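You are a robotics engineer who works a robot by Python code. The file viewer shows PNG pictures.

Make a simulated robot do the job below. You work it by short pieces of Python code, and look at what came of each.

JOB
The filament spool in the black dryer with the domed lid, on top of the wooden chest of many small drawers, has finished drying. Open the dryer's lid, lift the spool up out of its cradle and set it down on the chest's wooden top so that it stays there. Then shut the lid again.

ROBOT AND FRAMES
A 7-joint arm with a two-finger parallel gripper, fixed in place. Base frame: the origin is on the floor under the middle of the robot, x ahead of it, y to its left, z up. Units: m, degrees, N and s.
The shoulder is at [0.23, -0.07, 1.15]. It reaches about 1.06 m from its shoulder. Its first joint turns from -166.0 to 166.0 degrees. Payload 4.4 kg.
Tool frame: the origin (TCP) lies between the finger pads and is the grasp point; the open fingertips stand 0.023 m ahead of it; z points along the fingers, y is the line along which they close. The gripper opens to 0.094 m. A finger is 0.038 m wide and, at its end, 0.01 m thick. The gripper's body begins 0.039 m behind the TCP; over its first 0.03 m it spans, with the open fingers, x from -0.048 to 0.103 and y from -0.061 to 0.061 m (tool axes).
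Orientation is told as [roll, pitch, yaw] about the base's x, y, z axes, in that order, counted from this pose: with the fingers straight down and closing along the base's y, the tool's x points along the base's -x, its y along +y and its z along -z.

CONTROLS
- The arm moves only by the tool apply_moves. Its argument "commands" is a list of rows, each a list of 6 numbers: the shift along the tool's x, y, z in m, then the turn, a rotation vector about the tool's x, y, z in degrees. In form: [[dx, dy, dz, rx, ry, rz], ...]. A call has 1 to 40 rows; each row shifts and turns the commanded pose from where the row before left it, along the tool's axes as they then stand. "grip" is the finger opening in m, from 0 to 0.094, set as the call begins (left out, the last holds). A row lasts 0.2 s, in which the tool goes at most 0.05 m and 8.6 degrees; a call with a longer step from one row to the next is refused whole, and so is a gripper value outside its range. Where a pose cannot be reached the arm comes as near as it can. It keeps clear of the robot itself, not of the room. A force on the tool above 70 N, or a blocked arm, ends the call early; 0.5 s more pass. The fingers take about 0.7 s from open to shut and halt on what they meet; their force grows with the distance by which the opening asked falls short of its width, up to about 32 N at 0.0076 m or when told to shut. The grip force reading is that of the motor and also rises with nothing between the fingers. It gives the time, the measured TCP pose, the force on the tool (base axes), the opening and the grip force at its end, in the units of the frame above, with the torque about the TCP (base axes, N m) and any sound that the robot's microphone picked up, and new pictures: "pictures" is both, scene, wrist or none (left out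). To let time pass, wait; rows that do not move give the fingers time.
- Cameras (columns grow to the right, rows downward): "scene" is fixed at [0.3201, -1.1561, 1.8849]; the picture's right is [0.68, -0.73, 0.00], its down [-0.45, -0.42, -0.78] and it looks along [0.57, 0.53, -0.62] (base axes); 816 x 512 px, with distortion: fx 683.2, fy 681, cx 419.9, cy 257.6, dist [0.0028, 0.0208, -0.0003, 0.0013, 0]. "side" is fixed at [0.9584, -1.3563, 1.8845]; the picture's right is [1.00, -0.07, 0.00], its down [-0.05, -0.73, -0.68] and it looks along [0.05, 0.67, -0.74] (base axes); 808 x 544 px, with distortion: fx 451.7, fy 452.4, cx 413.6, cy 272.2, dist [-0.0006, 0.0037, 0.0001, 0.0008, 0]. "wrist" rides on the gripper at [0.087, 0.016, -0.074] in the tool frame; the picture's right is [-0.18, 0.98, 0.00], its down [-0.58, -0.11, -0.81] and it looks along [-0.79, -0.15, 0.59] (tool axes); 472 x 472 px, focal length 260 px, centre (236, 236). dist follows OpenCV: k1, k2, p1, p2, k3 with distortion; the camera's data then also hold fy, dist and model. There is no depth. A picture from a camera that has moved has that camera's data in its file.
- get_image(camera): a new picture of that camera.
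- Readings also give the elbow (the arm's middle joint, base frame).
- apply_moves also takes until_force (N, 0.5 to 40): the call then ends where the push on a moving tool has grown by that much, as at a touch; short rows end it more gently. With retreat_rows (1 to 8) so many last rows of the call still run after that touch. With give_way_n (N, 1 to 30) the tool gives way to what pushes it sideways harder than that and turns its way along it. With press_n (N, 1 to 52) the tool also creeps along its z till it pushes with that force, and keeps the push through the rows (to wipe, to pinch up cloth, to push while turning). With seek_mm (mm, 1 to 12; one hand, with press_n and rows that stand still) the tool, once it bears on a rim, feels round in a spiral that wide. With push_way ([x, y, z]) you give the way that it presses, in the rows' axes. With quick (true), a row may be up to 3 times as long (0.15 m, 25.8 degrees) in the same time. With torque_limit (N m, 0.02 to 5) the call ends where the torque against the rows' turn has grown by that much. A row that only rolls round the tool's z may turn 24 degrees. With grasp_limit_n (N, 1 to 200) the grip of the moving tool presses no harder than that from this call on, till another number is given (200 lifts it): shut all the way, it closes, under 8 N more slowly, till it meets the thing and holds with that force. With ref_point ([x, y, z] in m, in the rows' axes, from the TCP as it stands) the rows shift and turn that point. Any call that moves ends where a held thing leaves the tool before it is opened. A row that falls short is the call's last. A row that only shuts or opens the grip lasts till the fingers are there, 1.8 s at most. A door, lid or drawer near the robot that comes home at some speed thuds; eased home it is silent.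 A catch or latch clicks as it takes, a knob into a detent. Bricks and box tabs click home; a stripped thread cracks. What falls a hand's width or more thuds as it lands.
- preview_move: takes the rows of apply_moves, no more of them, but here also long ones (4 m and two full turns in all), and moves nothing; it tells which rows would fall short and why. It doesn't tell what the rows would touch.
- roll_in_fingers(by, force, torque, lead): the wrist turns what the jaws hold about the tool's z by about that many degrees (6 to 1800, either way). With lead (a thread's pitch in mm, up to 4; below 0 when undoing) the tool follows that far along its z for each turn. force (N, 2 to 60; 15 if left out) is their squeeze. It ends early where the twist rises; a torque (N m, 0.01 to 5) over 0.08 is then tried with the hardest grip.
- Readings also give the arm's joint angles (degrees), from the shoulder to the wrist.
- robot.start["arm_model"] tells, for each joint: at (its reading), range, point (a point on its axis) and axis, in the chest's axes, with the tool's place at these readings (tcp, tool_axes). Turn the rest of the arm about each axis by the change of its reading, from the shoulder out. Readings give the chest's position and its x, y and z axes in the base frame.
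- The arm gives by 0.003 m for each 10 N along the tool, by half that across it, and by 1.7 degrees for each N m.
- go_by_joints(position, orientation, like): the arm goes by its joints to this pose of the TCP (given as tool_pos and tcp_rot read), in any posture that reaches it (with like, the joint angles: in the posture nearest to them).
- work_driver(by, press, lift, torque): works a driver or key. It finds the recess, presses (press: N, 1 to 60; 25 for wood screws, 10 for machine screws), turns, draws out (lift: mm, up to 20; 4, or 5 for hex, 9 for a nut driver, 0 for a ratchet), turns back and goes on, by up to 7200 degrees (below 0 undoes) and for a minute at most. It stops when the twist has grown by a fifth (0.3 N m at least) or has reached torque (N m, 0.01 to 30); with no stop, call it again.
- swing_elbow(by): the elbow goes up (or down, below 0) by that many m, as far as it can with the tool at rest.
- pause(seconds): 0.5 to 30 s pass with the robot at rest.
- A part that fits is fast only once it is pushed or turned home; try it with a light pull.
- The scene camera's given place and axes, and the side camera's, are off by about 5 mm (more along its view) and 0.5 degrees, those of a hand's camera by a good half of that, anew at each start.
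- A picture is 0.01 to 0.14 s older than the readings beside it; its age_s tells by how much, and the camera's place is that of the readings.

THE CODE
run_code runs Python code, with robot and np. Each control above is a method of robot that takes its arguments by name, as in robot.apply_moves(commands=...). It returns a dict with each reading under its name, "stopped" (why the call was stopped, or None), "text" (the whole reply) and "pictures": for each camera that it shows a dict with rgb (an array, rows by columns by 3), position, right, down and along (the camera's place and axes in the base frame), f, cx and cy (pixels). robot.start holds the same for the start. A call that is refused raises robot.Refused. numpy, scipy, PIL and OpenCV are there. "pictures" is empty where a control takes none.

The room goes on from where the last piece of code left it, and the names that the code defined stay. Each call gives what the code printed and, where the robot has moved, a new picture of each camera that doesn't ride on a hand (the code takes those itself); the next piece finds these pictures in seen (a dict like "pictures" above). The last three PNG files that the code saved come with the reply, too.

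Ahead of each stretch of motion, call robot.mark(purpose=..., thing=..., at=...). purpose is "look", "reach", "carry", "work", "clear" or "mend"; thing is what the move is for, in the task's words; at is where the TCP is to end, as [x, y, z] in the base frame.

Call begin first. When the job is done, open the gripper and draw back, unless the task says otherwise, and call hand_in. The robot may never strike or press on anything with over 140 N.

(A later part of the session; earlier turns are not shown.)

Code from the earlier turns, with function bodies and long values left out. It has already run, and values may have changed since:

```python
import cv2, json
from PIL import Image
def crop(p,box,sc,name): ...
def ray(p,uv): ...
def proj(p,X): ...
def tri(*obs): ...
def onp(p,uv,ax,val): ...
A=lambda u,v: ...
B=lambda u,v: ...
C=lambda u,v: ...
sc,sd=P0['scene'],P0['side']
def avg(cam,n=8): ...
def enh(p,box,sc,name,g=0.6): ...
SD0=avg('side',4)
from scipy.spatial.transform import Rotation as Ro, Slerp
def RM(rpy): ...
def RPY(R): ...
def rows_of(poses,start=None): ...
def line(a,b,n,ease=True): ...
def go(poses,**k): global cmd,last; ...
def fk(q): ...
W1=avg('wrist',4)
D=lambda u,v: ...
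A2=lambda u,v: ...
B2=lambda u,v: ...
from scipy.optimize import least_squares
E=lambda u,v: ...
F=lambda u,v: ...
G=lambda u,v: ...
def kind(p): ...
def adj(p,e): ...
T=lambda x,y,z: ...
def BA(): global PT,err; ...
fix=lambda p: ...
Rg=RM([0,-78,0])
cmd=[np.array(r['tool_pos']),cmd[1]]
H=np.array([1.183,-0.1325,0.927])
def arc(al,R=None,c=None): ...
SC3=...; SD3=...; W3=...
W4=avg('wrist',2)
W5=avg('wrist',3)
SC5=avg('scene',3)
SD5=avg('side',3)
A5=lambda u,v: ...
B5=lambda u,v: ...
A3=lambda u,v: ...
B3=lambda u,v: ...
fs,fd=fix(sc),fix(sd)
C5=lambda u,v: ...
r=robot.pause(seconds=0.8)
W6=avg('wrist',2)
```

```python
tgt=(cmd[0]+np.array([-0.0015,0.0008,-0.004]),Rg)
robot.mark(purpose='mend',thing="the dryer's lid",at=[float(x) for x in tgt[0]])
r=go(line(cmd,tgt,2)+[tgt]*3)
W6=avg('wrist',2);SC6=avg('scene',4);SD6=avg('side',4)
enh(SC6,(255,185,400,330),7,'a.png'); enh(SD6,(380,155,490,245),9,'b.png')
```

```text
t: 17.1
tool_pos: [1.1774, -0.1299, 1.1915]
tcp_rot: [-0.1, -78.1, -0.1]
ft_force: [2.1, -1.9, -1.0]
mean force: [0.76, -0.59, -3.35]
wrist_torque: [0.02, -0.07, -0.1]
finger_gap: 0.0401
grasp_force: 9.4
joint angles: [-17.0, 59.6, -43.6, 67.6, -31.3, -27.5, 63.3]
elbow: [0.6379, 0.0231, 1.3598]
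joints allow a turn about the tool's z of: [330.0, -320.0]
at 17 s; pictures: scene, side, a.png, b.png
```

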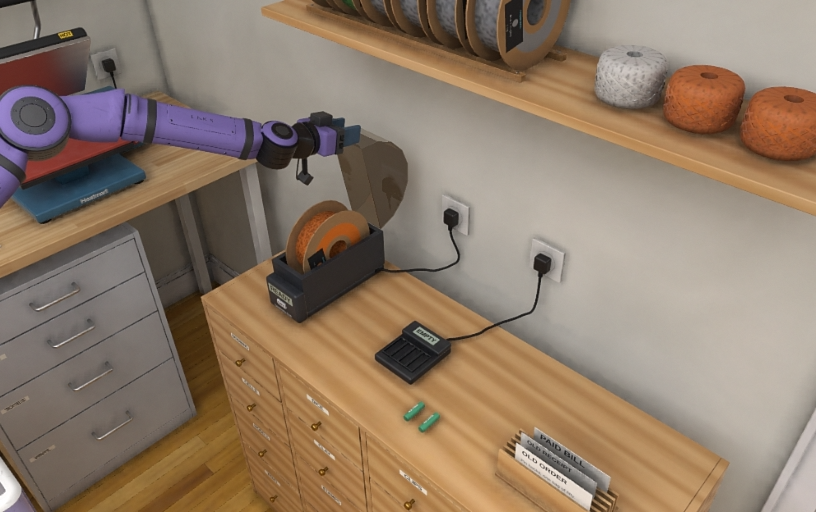

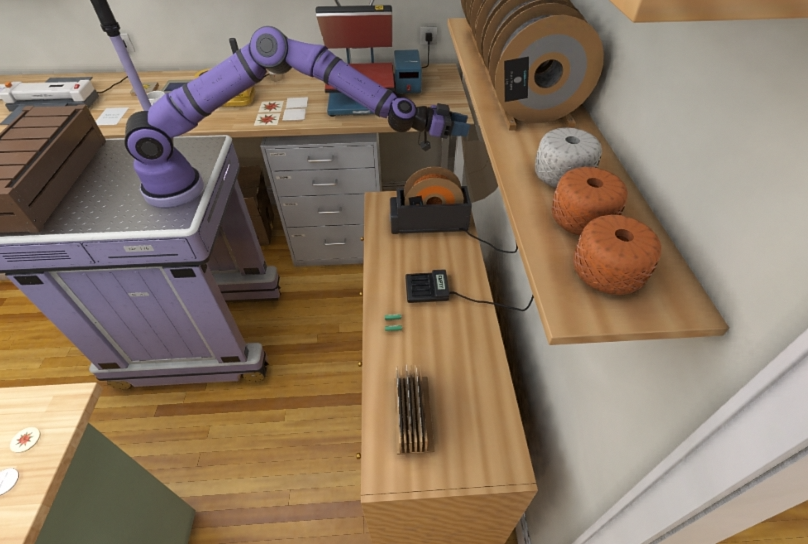

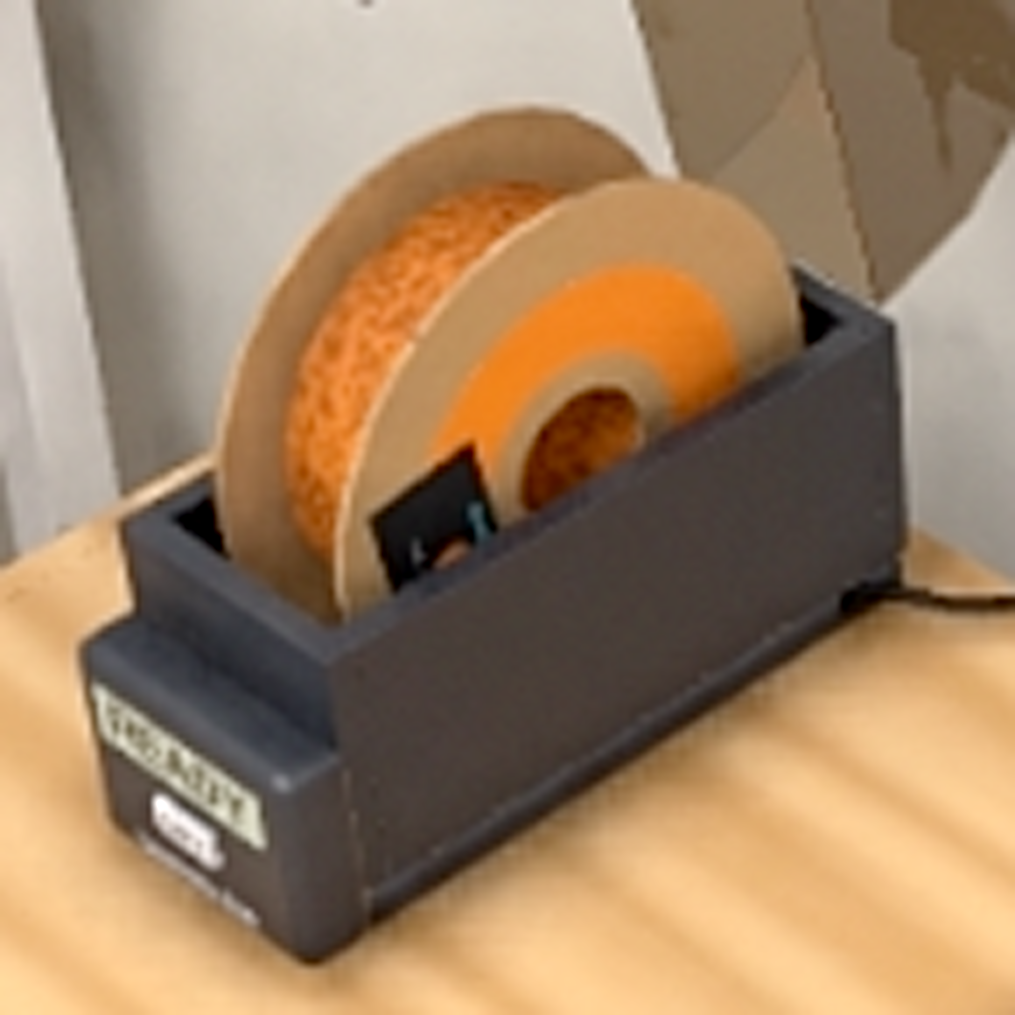

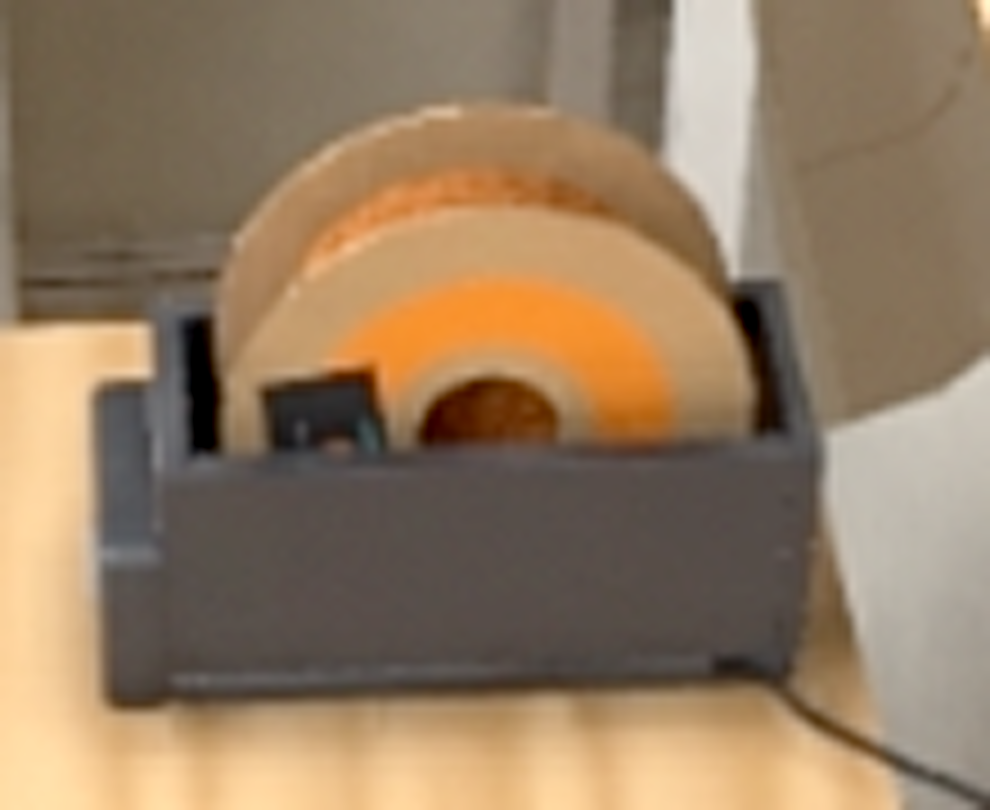

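```python
LID_OPEN=(np.array(r['tool_pos']),cmd[0].copy())
A6=lambda u,v:(255+u/7-.5,185+v/7-.5);B6=lambda u,v:(380+u/9-.5,155+v/9-.5)
near=[(fs,A6(*q)) for q in [(333,575),(341,500),(370,415),(415,338),(480,260),(560,203),(650,177),(720,192),(770,237),(798,300)]]+[(fd,B6(*q)) for q in [(221,430),(232,370),(292,288),(380,229),(495,205),(600,220),(680,258),(735,320),(754,400)]]
far=[(fs,A6(*q)) for q in [(215,490),(228,400),(268,295),(340,196),(430,130),(520,106),(590,121),(640,162)]]+[(fd,B6(*q)) for q in [(215,320),(235,243),(300,167),(390,119),(490,102),(590,122),(670,177),(720,260)]]
fil=[(fs,A6(*q)) for q in [(287,440),(305,360),(360,268),(430,205),(500,183)]]+[(fd,B6(*q)) for q in [(330,222),(400,183),(490,168),(560,180)]]
hole=[(fs,A6(*q)) for q in [(522,485),(545,425),(605,388),(641,420)]]+[(fd,B6(*q)) for q in [(420,430),(445,392),(492,376),(540,391),(558,425)]]
def cres(obs,cx,cz,y,rad):
    out=[]
    for p,uv in obs:
        o,d=ray(p,uv);X=o+d*(y-o[1])/d[1];out.append(np.hypot(X[0]-cx,X[2]-cz)-rad)
    return out
f=lambda x:np.array(cres(near,x[0],x[1],x[2],x[4])+cres(far,x[0],x[1],x[3],x[4])+cres(fil,x[0],x[1],x[3]-.003,x[5])+cres(hole,x[0],x[1],x[2]-.003,x[6]))*1000
sol=least_squares(f,[1.107,.925,-.16,-.095,.1,.075,.027]);print(sol.x.round(4),sol.fun.round(1))
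for n,a,b in [('top front near',(331,662),(163,478)),('top back near',(893,322),(820,455)),('top front far',(118,524),(152,298)),('inner front far',(170,518),(182,319)),('inner back near',(846,322),(785,432))]:
    print(n,tri((fs,A6(*a)),(fd,B6(*b))))
for uv in [(385,270),(400,271),(430,270),(450,266)]: print('cable',onp(fs,uv,2,0.81))
for uv in [(375,356),(411,384),(451,351),(417,330)]: print('charger',onp(fs,uv,2,0.81))
for uv in [(363.5,250),(362.5,350),(361,495)]: print('front edge',onp(fd,uv,2,0.807))
for uv in [(275,355),(362,424)]: print('front edge',onp(fs,uv,2,0.807))
```

```text
[ 1.1061  0.9242 -0.1596 -0.0978  0.1002  0.0747  0.0262] [ 1.9  1.4  0.6 -0.3  0.4  0.4  0.4  0.1  0.4  2.3 -0.4  0.  -1.1 -0.1
 -0.7 -1.5 -0.3  0.4  0.6  0.1 -1.2 -0.2  1.1  1.2  0.6 -0.1 -0.  -1.2
 -0.1  0.1  0.3  0.6 -0.9 -2.9 -2.1 -1.2 -0.3  0.3  1.5  0.1  1.2 -0.2
 -0.8 -0.7  0.1  1.   0.9  0.3 -0.8 -1.  -0.6 -0.2  0.4]
top front near (array([ 0.9837, -0.1825,  0.9251]), [0.0003, 0.0003])
top back near (array([ 1.2283, -0.185 ,  0.9257]), [0.0013, 0.0013])
top front far (array([ 0.984 , -0.073 ,  0.9234]), [0.001, 0.001])
inner front far (array([ 0.9952, -0.0868,  0.9249]), [0.0005, 0.0005])
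inner back near (array([ 1.2166, -0.1739,  0.9273]), [0.0006, 0.0006])
cable [ 1.2256 -0.1908  0.81  ]
cable [ 1.2479 -0.2211  0.81  ]
cable [ 1.301  -0.2735  0.81  ]
cable [ 1.3465 -0.2998  0.81  ]
charger [ 1.0039 -0.383   0.81  ]
charger [ 0.9988 -0.4943  0.81  ]
charger [ 1.1254 -0.4936  0.81  ]
charger [ 1.1233 -0.3951  0.81  ]
front edge [ 0.8612 -0.2554  0.807 ]
front edge [ 0.8611 -0.6544  0.807 ]
front edge [ 0.8607 -1.0347  0.807 ]
front edge [ 0.8618 -0.2191  0.807 ]
front edge [ 0.8619 -0.4924  0.807 ]
at 17 s; pictures: none, as the robot has not moved
```

```python
from math import comb
def bez(P,Ra,Rb,n,r0=0,r1=1):
    P=np.array(P,float);m=len(P)-1;t=np.linspace(0,1,400)
    c=sum(comb(m,i)*((1-t)**(m-i)*t**i)[:,None]*P[i] for i in range(m+1))
    L=np.r_[0,np.cumsum(np.linalg.norm(np.diff(c,axis=0),axis=1))];L/=L[-1]
    u=np.arange(1,n+1)/n;u=0.3*u+0.7*(3*u**2-2*u**3)
    sl=Slerp([0,1],Ro.from_matrix([Ra,Rb]))
    return [(np.array([np.interp(v,L,c[:,k]) for k in range(3)]),sl(float(np.clip((v-r0)/(r1-r0),0,1))).as_matrix()) for v in u]
Rs=RM([0,-25,0]); GS=np.array([1.105,-0.1288,1.002]); preS=GS-0.062*Rs[:,2]
path=bez([cmd[0],cmd[0]+[-0.07,0,0.012],preS-0.08*Rs[:,2],preS],Rg,Rs,12,0.08,1)
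print(robot.preview_move(commands=rows_of(path+[(GS,Rs),(GS+[0,0,.13],Rs),(np.array([1.03,-.285,1.13]),Rs),(np.array([1.03,-.285,.98]),Rs)]))['text'])
print(np.abs(np.array(rows_of(path))).max(0))
robot.mark(purpose='clear',thing="the dryer's lid",at=[float(x) for x in cmd[0]])
r=go([tuple(cmd)],grip=0.06)
Wk=avg('wrist',1)
dark=lambda W:(W['rgb'][165:205,200:265].mean(2)<75).mean()
print(dark(W6),dark(Wk))
if dark(Wk)>0.6:
    robot.mark(purpose='reach',thing="the filament spool",at=[float(x) for x in GS])
    r=go(path,grip=0.094)
W7=avg('wrist',2);SC7=avg('scene',3);SD7=avg('side',3)
enh(SC7,(240,100,460,340),4.5,'a.png'); enh(SD7,(365,100,515,245),7,'b.png'); crop(W7,(0,0,472,472),2,'c.png')
```

```text
every row is in reach
[2.24378074e-02 3.26935509e-04 1.55003968e-02 0.00000000e+00
 6.43430455e+00 0.00000000e+00]
t: 18.9
tool_pos: [1.1767, -0.1295, 1.1928]
tcp_rot: [-0.1, -77.9, -0.1]
ft_force: [-1.0, -0.9, 0.0]
mean force: [0.44, 0.04, -2.95]
wrist_torque: [-0.01, -0.02, -0.02]
finger_gap: 0.0598
grasp_force: 0.0
joint angles: [-16.8, 59.4, -43.3, 67.4, -31.9, -27.2, 63.6]
elbow: [0.6383, 0.0225, 1.3602]
joints allow a turn about the tool's z of: [330.0, -320.0]
1.0 0.9896153846153846
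t: 21.7
tool_pos: [1.0788, -0.1283, 1.0591]
tcp_rot: [0.1, -24.8, 0.0]
ft_force: [-0.4, 0.4, -0.9]
wrist_torque: [0.0, -0.01, -0.01]
finger_gap: 0.0938
grasp_force: 0.1
joint angles: [-17.8, 60.6, -45.2, 68.1, -122.0, -46.1, 143.3]
elbow: [0.6393, 0.0317, 1.3503]
joints allow a turn about the tool's z of: [30.0, -330.0]
at 22 s; pictures: scene, side, a.png, b.png, c.png
```

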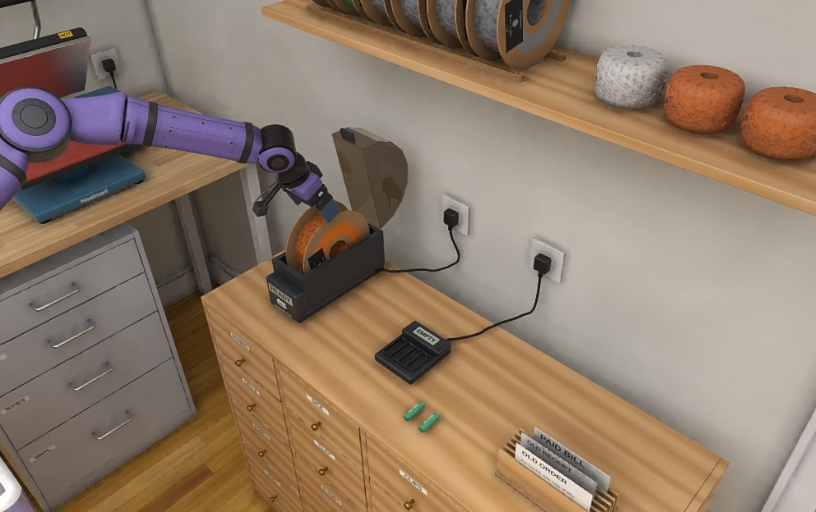

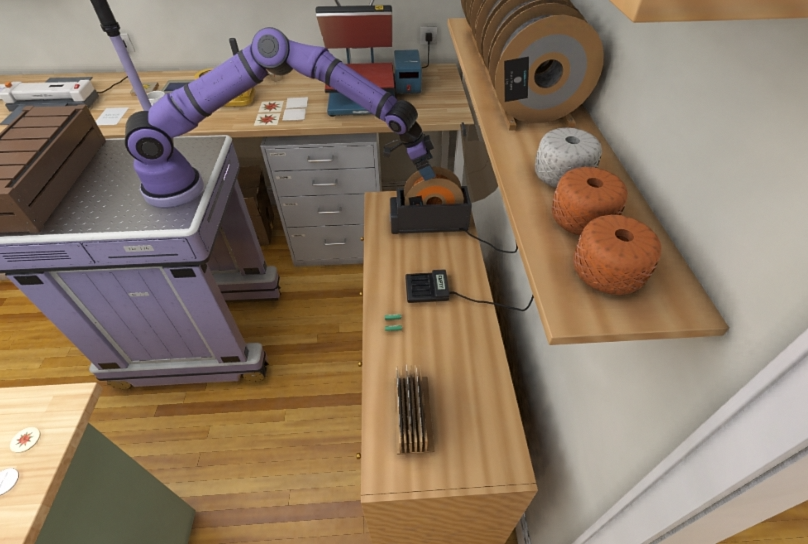

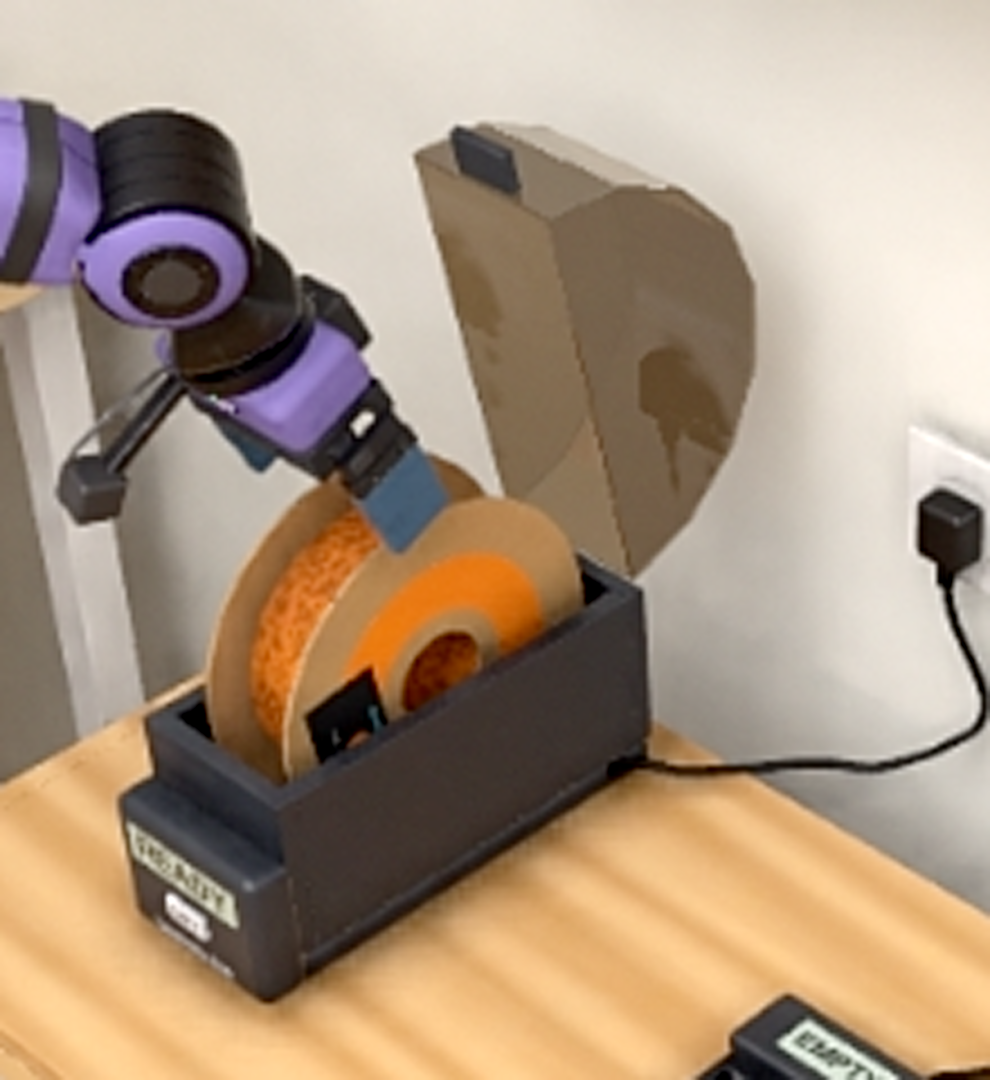

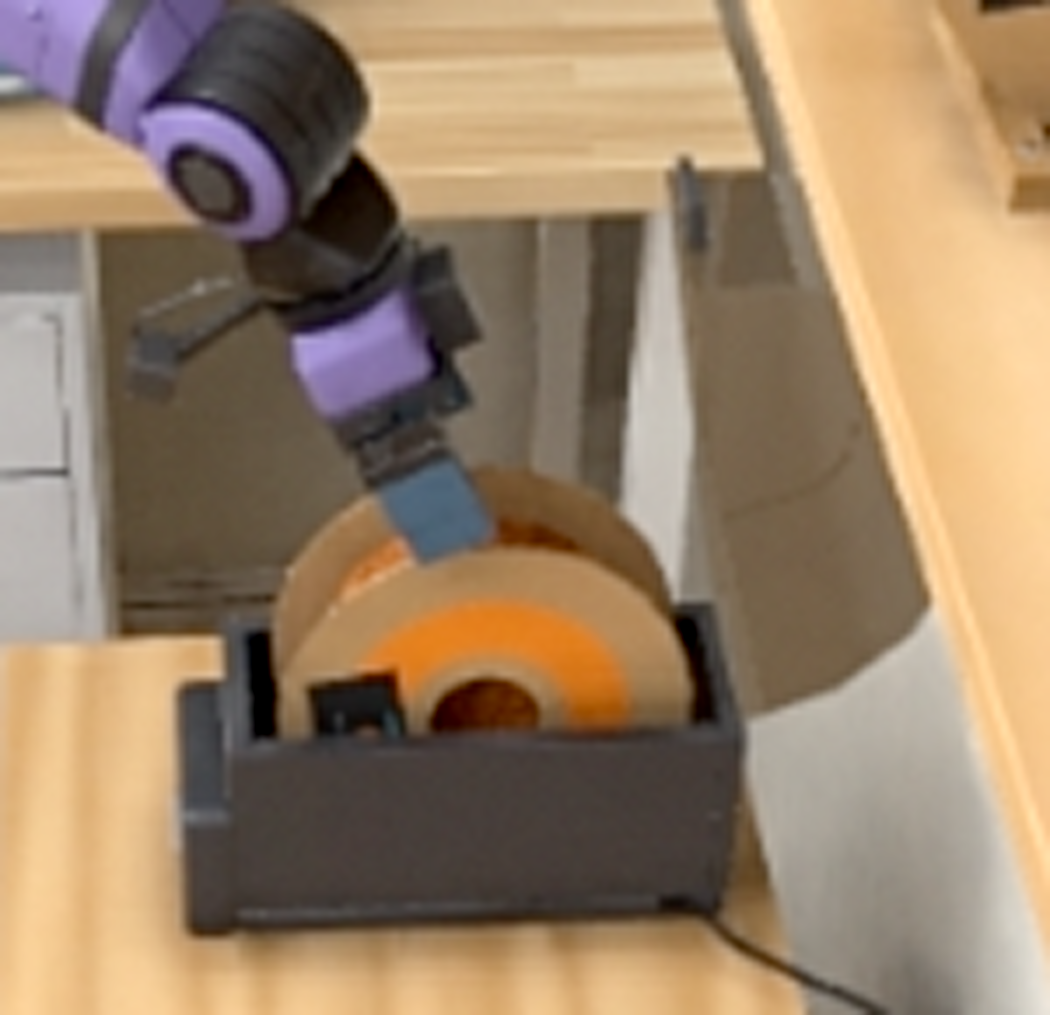

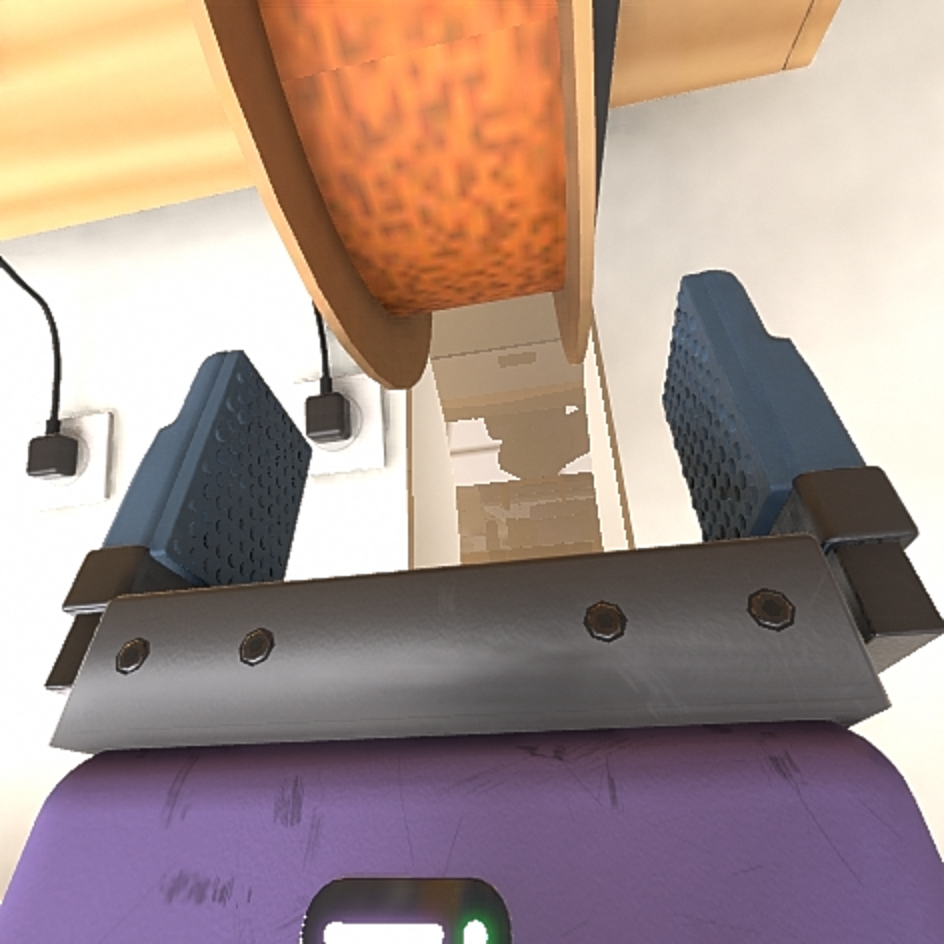

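```python
def circ(c,y,rad,n=120):
    t=np.linspace(0,2*np.pi,n);return np.c_[c[0]+rad*np.cos(t),np.full(n,y),c[1]+rad*np.sin(t)]
def over(p,box,sc_,Xs,name):
    a=cv2.resize(p['rgb'][box[1]:box[3],box[0]:box[2]],None,fx=sc_,fy=sc_,interpolation=cv2.INTER_CUBIC).copy()
    q=fix(p)
    for X in Xs:
        X=X[(X-q['position'])@q['along']>0.02]
        for u,v in (proj(q,X)+.5-box[:2])*sc_:
            if abs(u)<5000 and abs(v)<5000: cv2.circle(a,(int(u),int(v)),2,(0,255,255),-1)
    Image.fromarray(a).save(name)
Xs=[circ((1.107,.9242),y,.1) for y in(-.161,-.096)]
over(SC7,(255,185,400,330),7,Xs,'a.png');over(SD7,(380,155,490,245),9,Xs,'b.png');over(W7,(60,0,360,240),3,Xs,'c.png')
print('tab top near',tri((fs,A5(507,152)),(fd,B5(696,212))),'far',tri((fs,A5(457,128)),(fd,B5(684,158))))
print('lid corner far',tri((fs,A5(414,156)),(fd,B5(668,175))),'near',tri((fs,A5(550,220)),(fd,B5(688,289))))
```

```text
tab top near (array([ 1.19  , -0.148 ,  1.1848]), [0.0029, 0.0029]) far (array([ 1.1893, -0.1125,  1.1877]), [0.0008, 0.0008])
lid corner far (array([ 1.1892, -0.0777,  1.1603]), [0.0009, 0.0009]) near (array([ 1.1827, -0.183 ,  1.1668]), [0.0004, 0.0004])
at 22 s; pictures: a.png, b.png, c.png
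```

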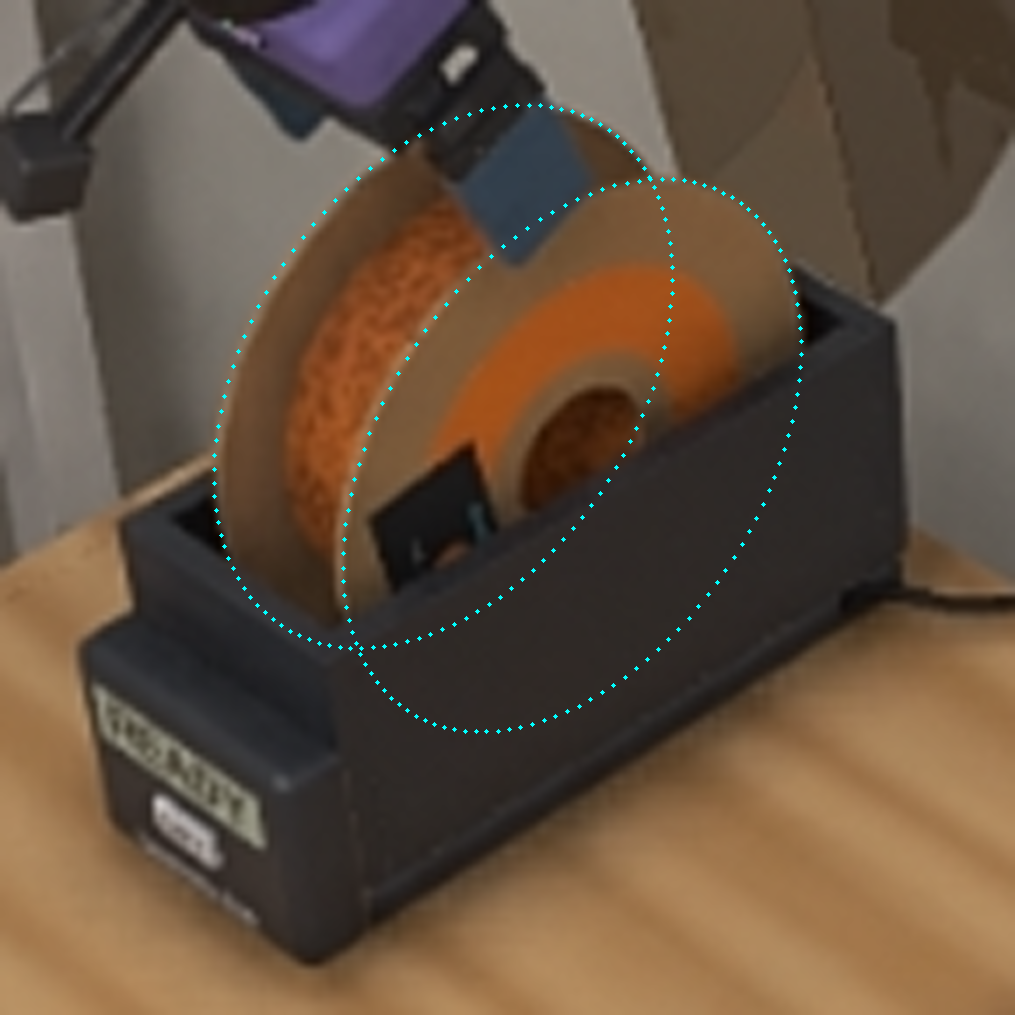

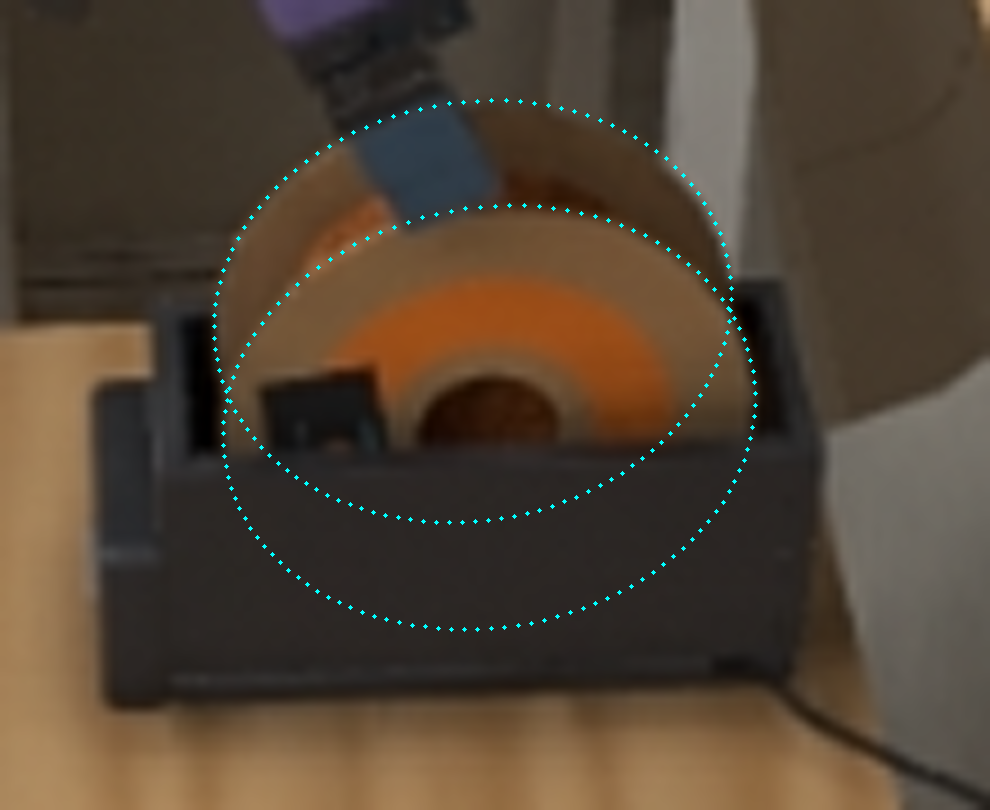

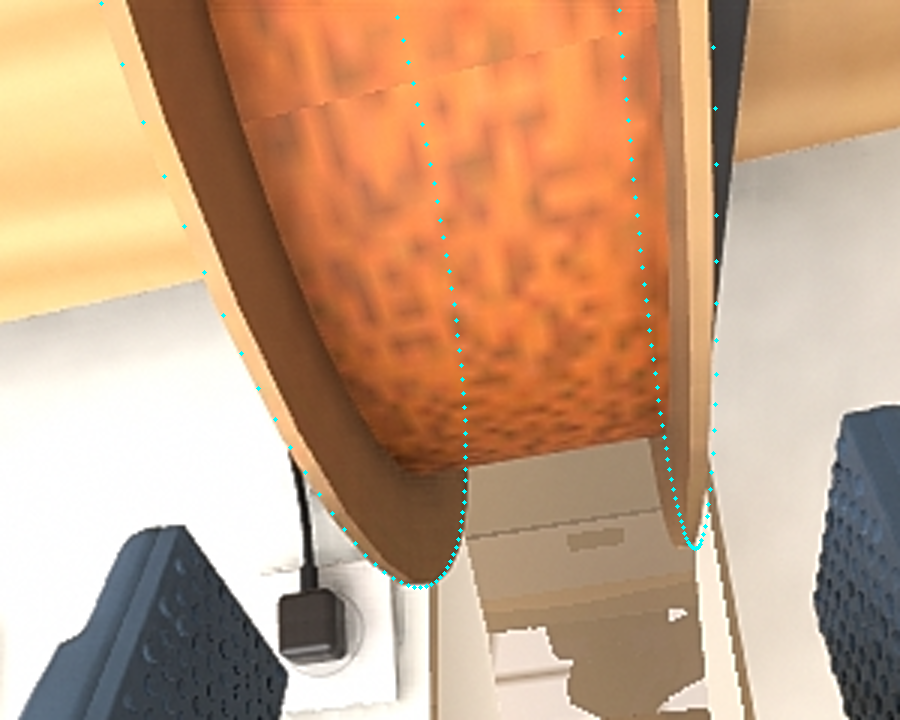

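```python
GS=np.array([1.106,-0.1288,1.001])
r=go(line(cmd,(GS,Rs),5))
if r['stopped'] is None and np.linalg.norm(r['ft_force'])<4:
    r=go([tuple(cmd)],grip=0.0,grasp_limit_n=30)
    if 0.058<r['finger_gap']<0.072:
        robot.mark(purpose='carry',thing="the filament spool",at=[1.04,-0.286,0.985])
        top=GS+[-0.04,0,0.132]
        r=go(bez([GS,GS+[0,0,.06],GS+[-.005,0,.11],top],Rs,Rs,10))
W8=avg('wrist',2);SC8=avg('scene',2);SD8=avg('side',2)
cs=np.array(r['tool_pos'])+[0,0,-0.0775]
Xs=[circ((cs[0],cs[2]),cs[1]+y,.1) for y in(-.032,.032)]
over(SC8,(240,100,460,340),4.5,Xs,'a.png');over(SD8,(365,100,515,245),7,Xs,'b.png');over(W8,(0,0,472,472),2,Xs,'c.png')
```

```text
t: 23.1
tool_pos: [1.1064, -0.1272, 1.0026]
tcp_rot: [0.1, -24.9, 0.0]
ft_force: [0.9, -0.4, -0.3]
wrist_torque: [-0.04, -0.01, 0.02]
finger_gap: 0.0938
grasp_force: 0.1
joint angles: [-14.9, 67.3, -43.1, 60.9, -121.3, -44.6, 145.4]
elbow: [0.6631, 0.0121, 1.3039]
joints allow a turn about the tool's z of: [30.0, -330.0]
t: 24.2
tool_pos: [1.1065, -0.1281, 1.0025]
tcp_rot: [0.2, -24.9, -0.1]
ft_force: [-0.4, -2.7, 0.7]
mean force: [-0.04, -1.04, 0.96]
wrist_torque: [-0.06, -0.02, -0.02]
finger_gap: 0.0652
grasp_force: 32.1
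joint angles: [-14.9, 67.3, -43.2, 60.7, -121.3, -44.9, 145.6]
elbow: [0.6655, 0.017, 1.3024]
joints allow a turn about the tool's z of: [30.0, -330.0]
t: 26.7
tool_pos: [1.068, -0.1258, 1.1327]
tcp_rot: [0.0, -25.1, 0.0]
ft_force: [-0.5, 0.0, -9.5]
wrist_torque: [0.03, -0.02, 0.02]
finger_gap: 0.0652
grasp_force: 31.9
joint angles: [-19.4, 55.6, -48.0, 68.2, -125.7, -50.6, 146.0]
elbow: [0.6187, 0.034, 1.3914]
joints allow a turn about the tool's z of: [30.0, -330.0]
at 27 s; pictures: scene, side, a.png, b.png, c.png
```

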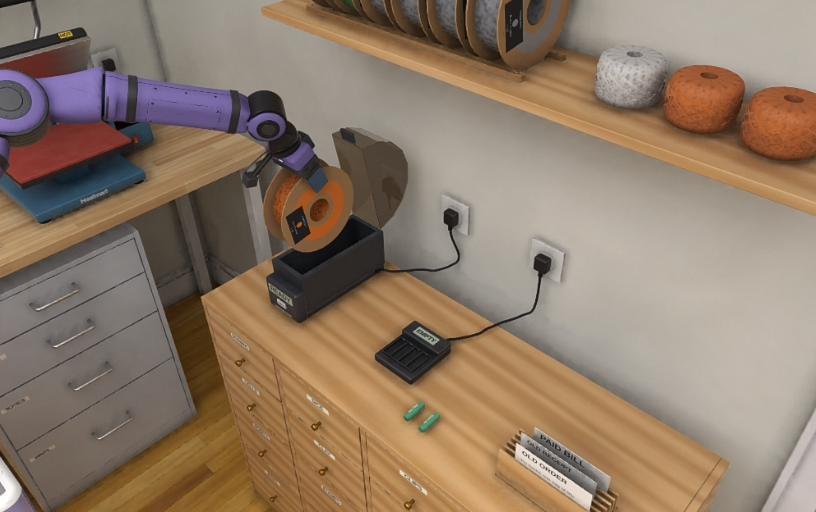

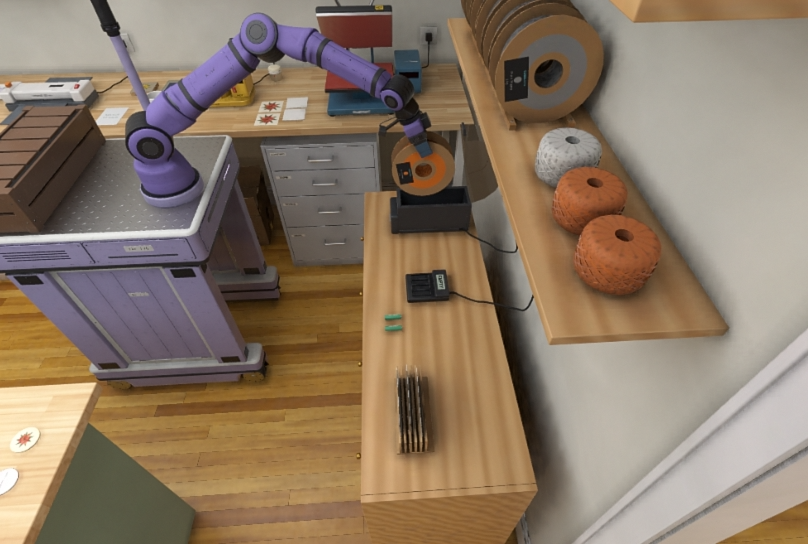

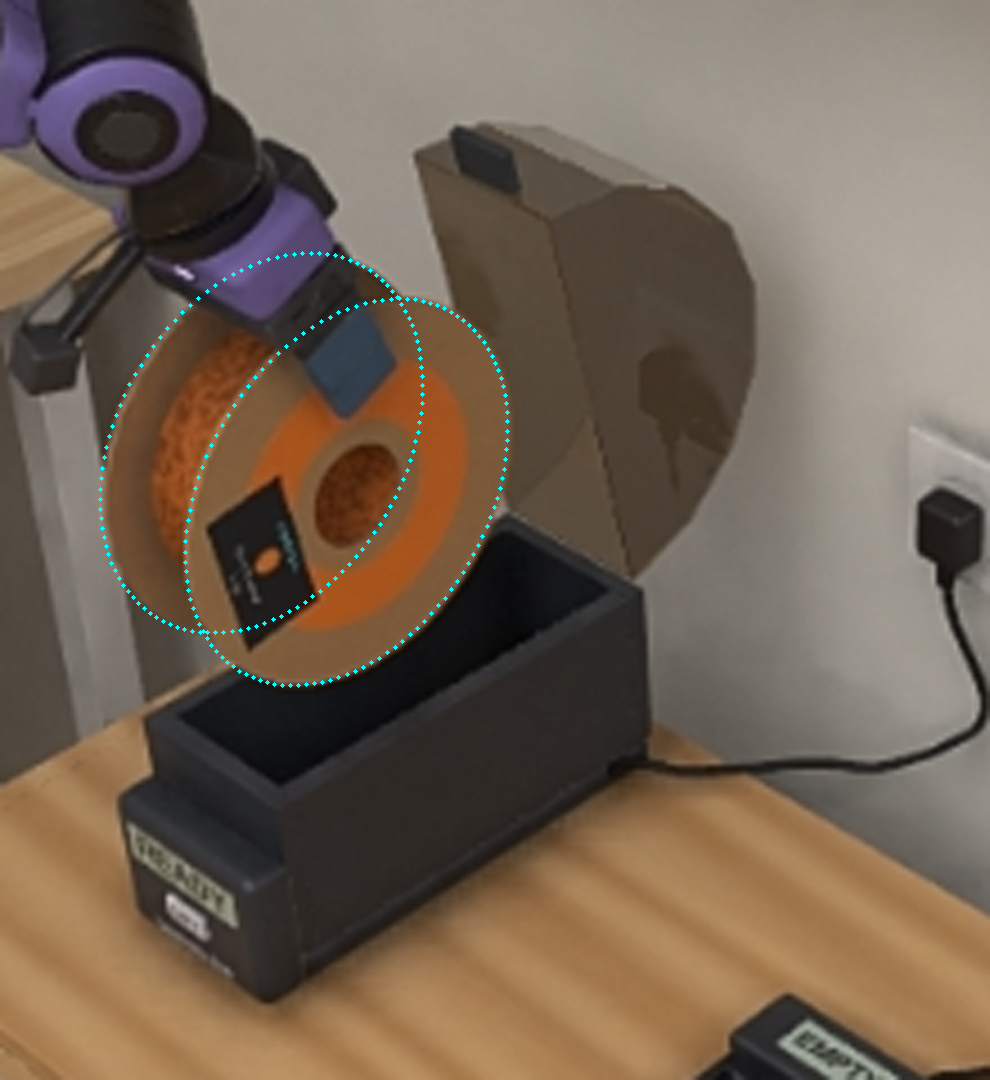

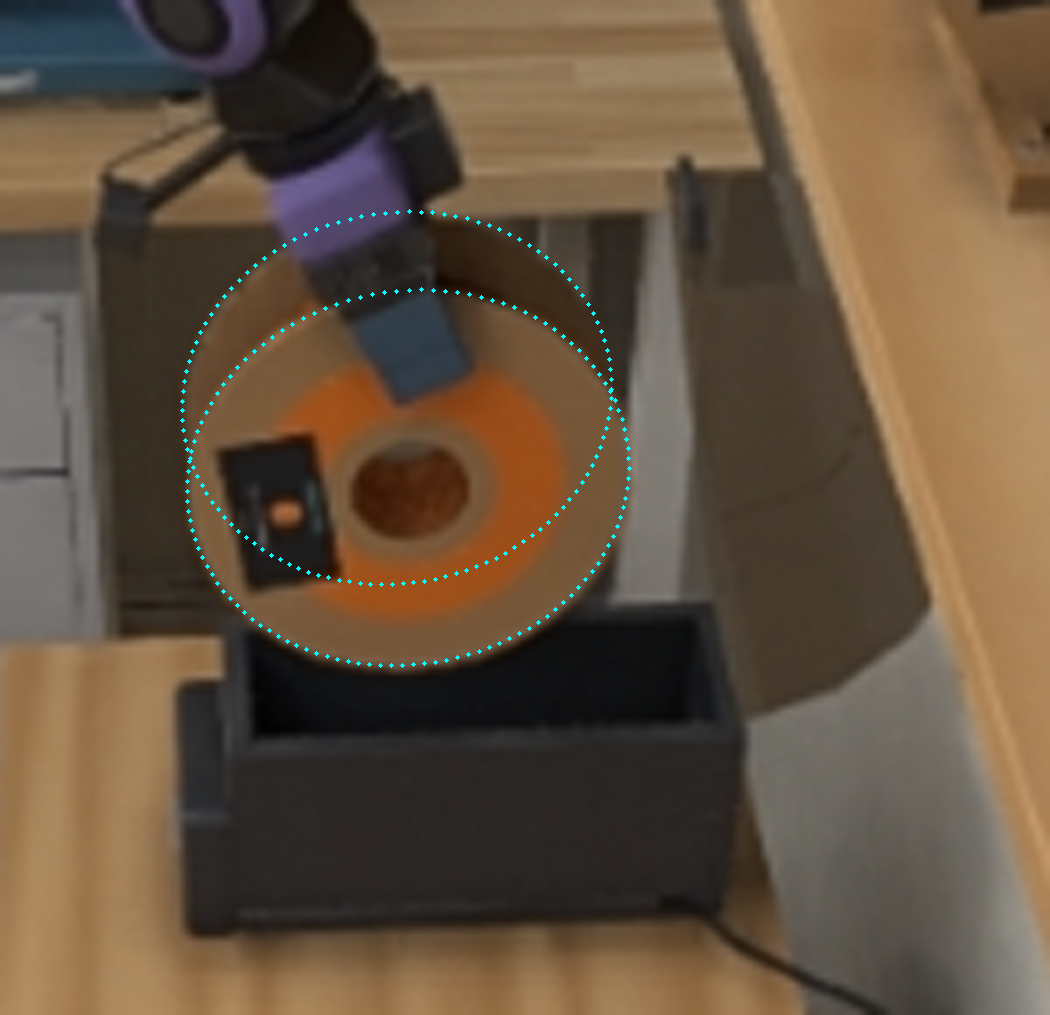

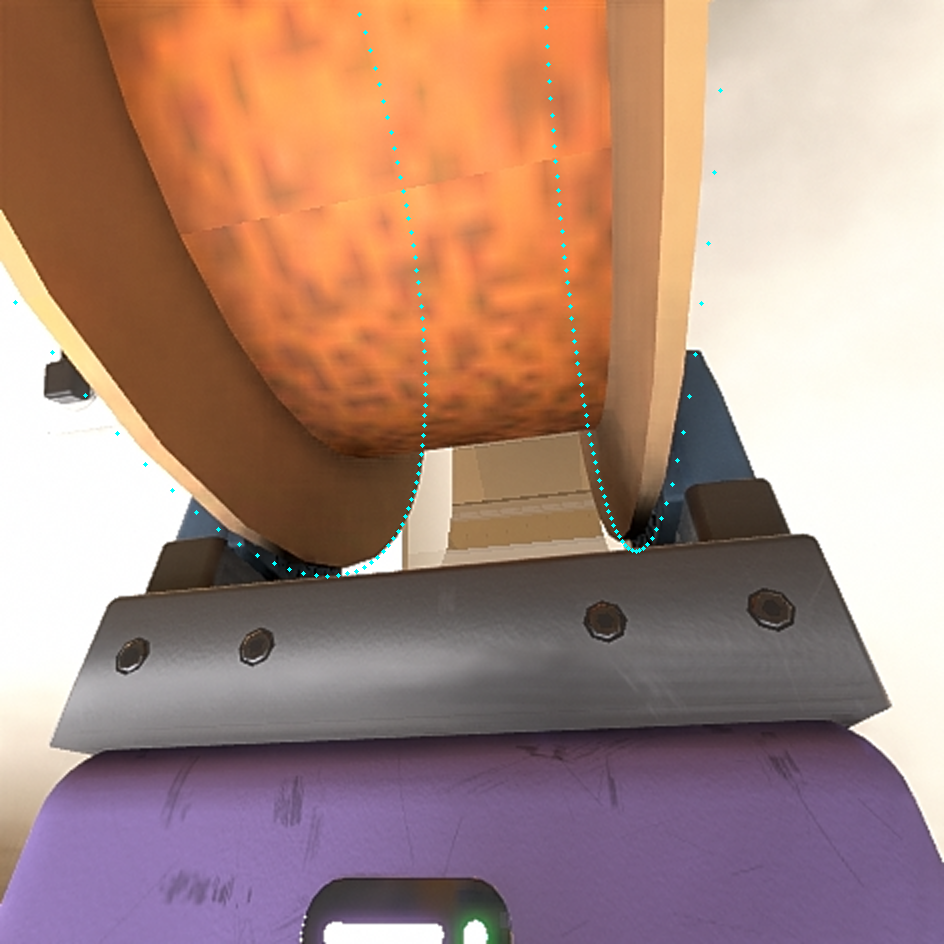

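```python
hov=np.array([1.05,-0.287,0.998])
path=bez([cmd[0],[1.06,-0.24,1.14],[1.05,-0.29,1.15],[1.05,-0.287,1.09],hov],Rs,Rs,14)
print(np.array([p for p,_ in path]).round(3))
pv=robot.preview_move(commands=rows_of(path+[(hov-[0,0,.025],Rs)]))['text'];print(pv)
assert 'every row' in pv and all(p[2]>1.12 for p,_ in path if p[1]>-0.24)
robot.mark(purpose='carry',thing="the filament spool",at=[1.05,-0.287,0.985])
r=go(path)
if r['stopped'] is None:
    r=go([(hov-[0,0,0.0015*i],Rs) for i in range(1,17)],until_force=5)
SC9=avg('scene',2);SD9=avg('side',2)
cs=np.array(r['tool_pos'])+[0,0,-0.0785]
Xs=[circ((cs[0],cs[2]),cs[1]+y,.1) for y in(-.032,.032)]
over(SC9,(250,170,470,400),4.5,Xs,'a.png');over(SD9,(355,160,505,310),7,Xs,'b.png')
```

```text
[[ 1.066 -0.137  1.134]
 [ 1.065 -0.151  1.134]
 [ 1.064 -0.168  1.136]
 [ 1.062 -0.189  1.137]
 [ 1.06  -0.213  1.137]
 [ 1.057 -0.237  1.135]
 [ 1.054 -0.261  1.126]
 [ 1.052 -0.277  1.106]
 [ 1.051 -0.284  1.082]
 [ 1.05  -0.286  1.059]
 [ 1.05  -0.287  1.038]
 [ 1.05  -0.287  1.02 ]
 [ 1.05  -0.287  1.007]
 [ 1.05  -0.287  0.998]]
every row is in reach
t: 30.1
tool_pos: [1.0497, -0.2859, 0.998]
tcp_rot: [0.0, -25.1, 0.0]
ft_force: [0.2, -1.1, -9.7]
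wrist_torque: [0.01, 0.0, -0.02]
finger_gap: 0.0651
grasp_force: 31.9
joint angles: [-4.0, 63.3, -40.0, 69.0, -116.4, -43.7, 126.7]
elbow: [0.6632, -0.0658, 1.3321]
joints allow a turn about the tool's z of: [50.0, -320.0]
t: 33.2
tool_pos: [1.0508, -0.2865, 0.9828]
tcp_rot: [0.2, -24.8, -0.1]
ft_force: [-0.9, 0.1, -7.7]
wrist_torque: [-0.06, 0.11, -0.04]
finger_gap: 0.0651
grasp_force: 32.1
joint angles: [-3.6, 64.6, -39.6, 68.5, -115.7, -43.3, 126.3]
elbow: [0.6669, -0.0696, 1.3191]
joints allow a turn about the tool's z of: [50.0, -320.0]
stopped in row 13: the force on the tool changed by as much as was asked; the commanded pose now lies on the row's line, as far along as the tool got
at 33 s; pictures: scene, side, a.png, b.png
```

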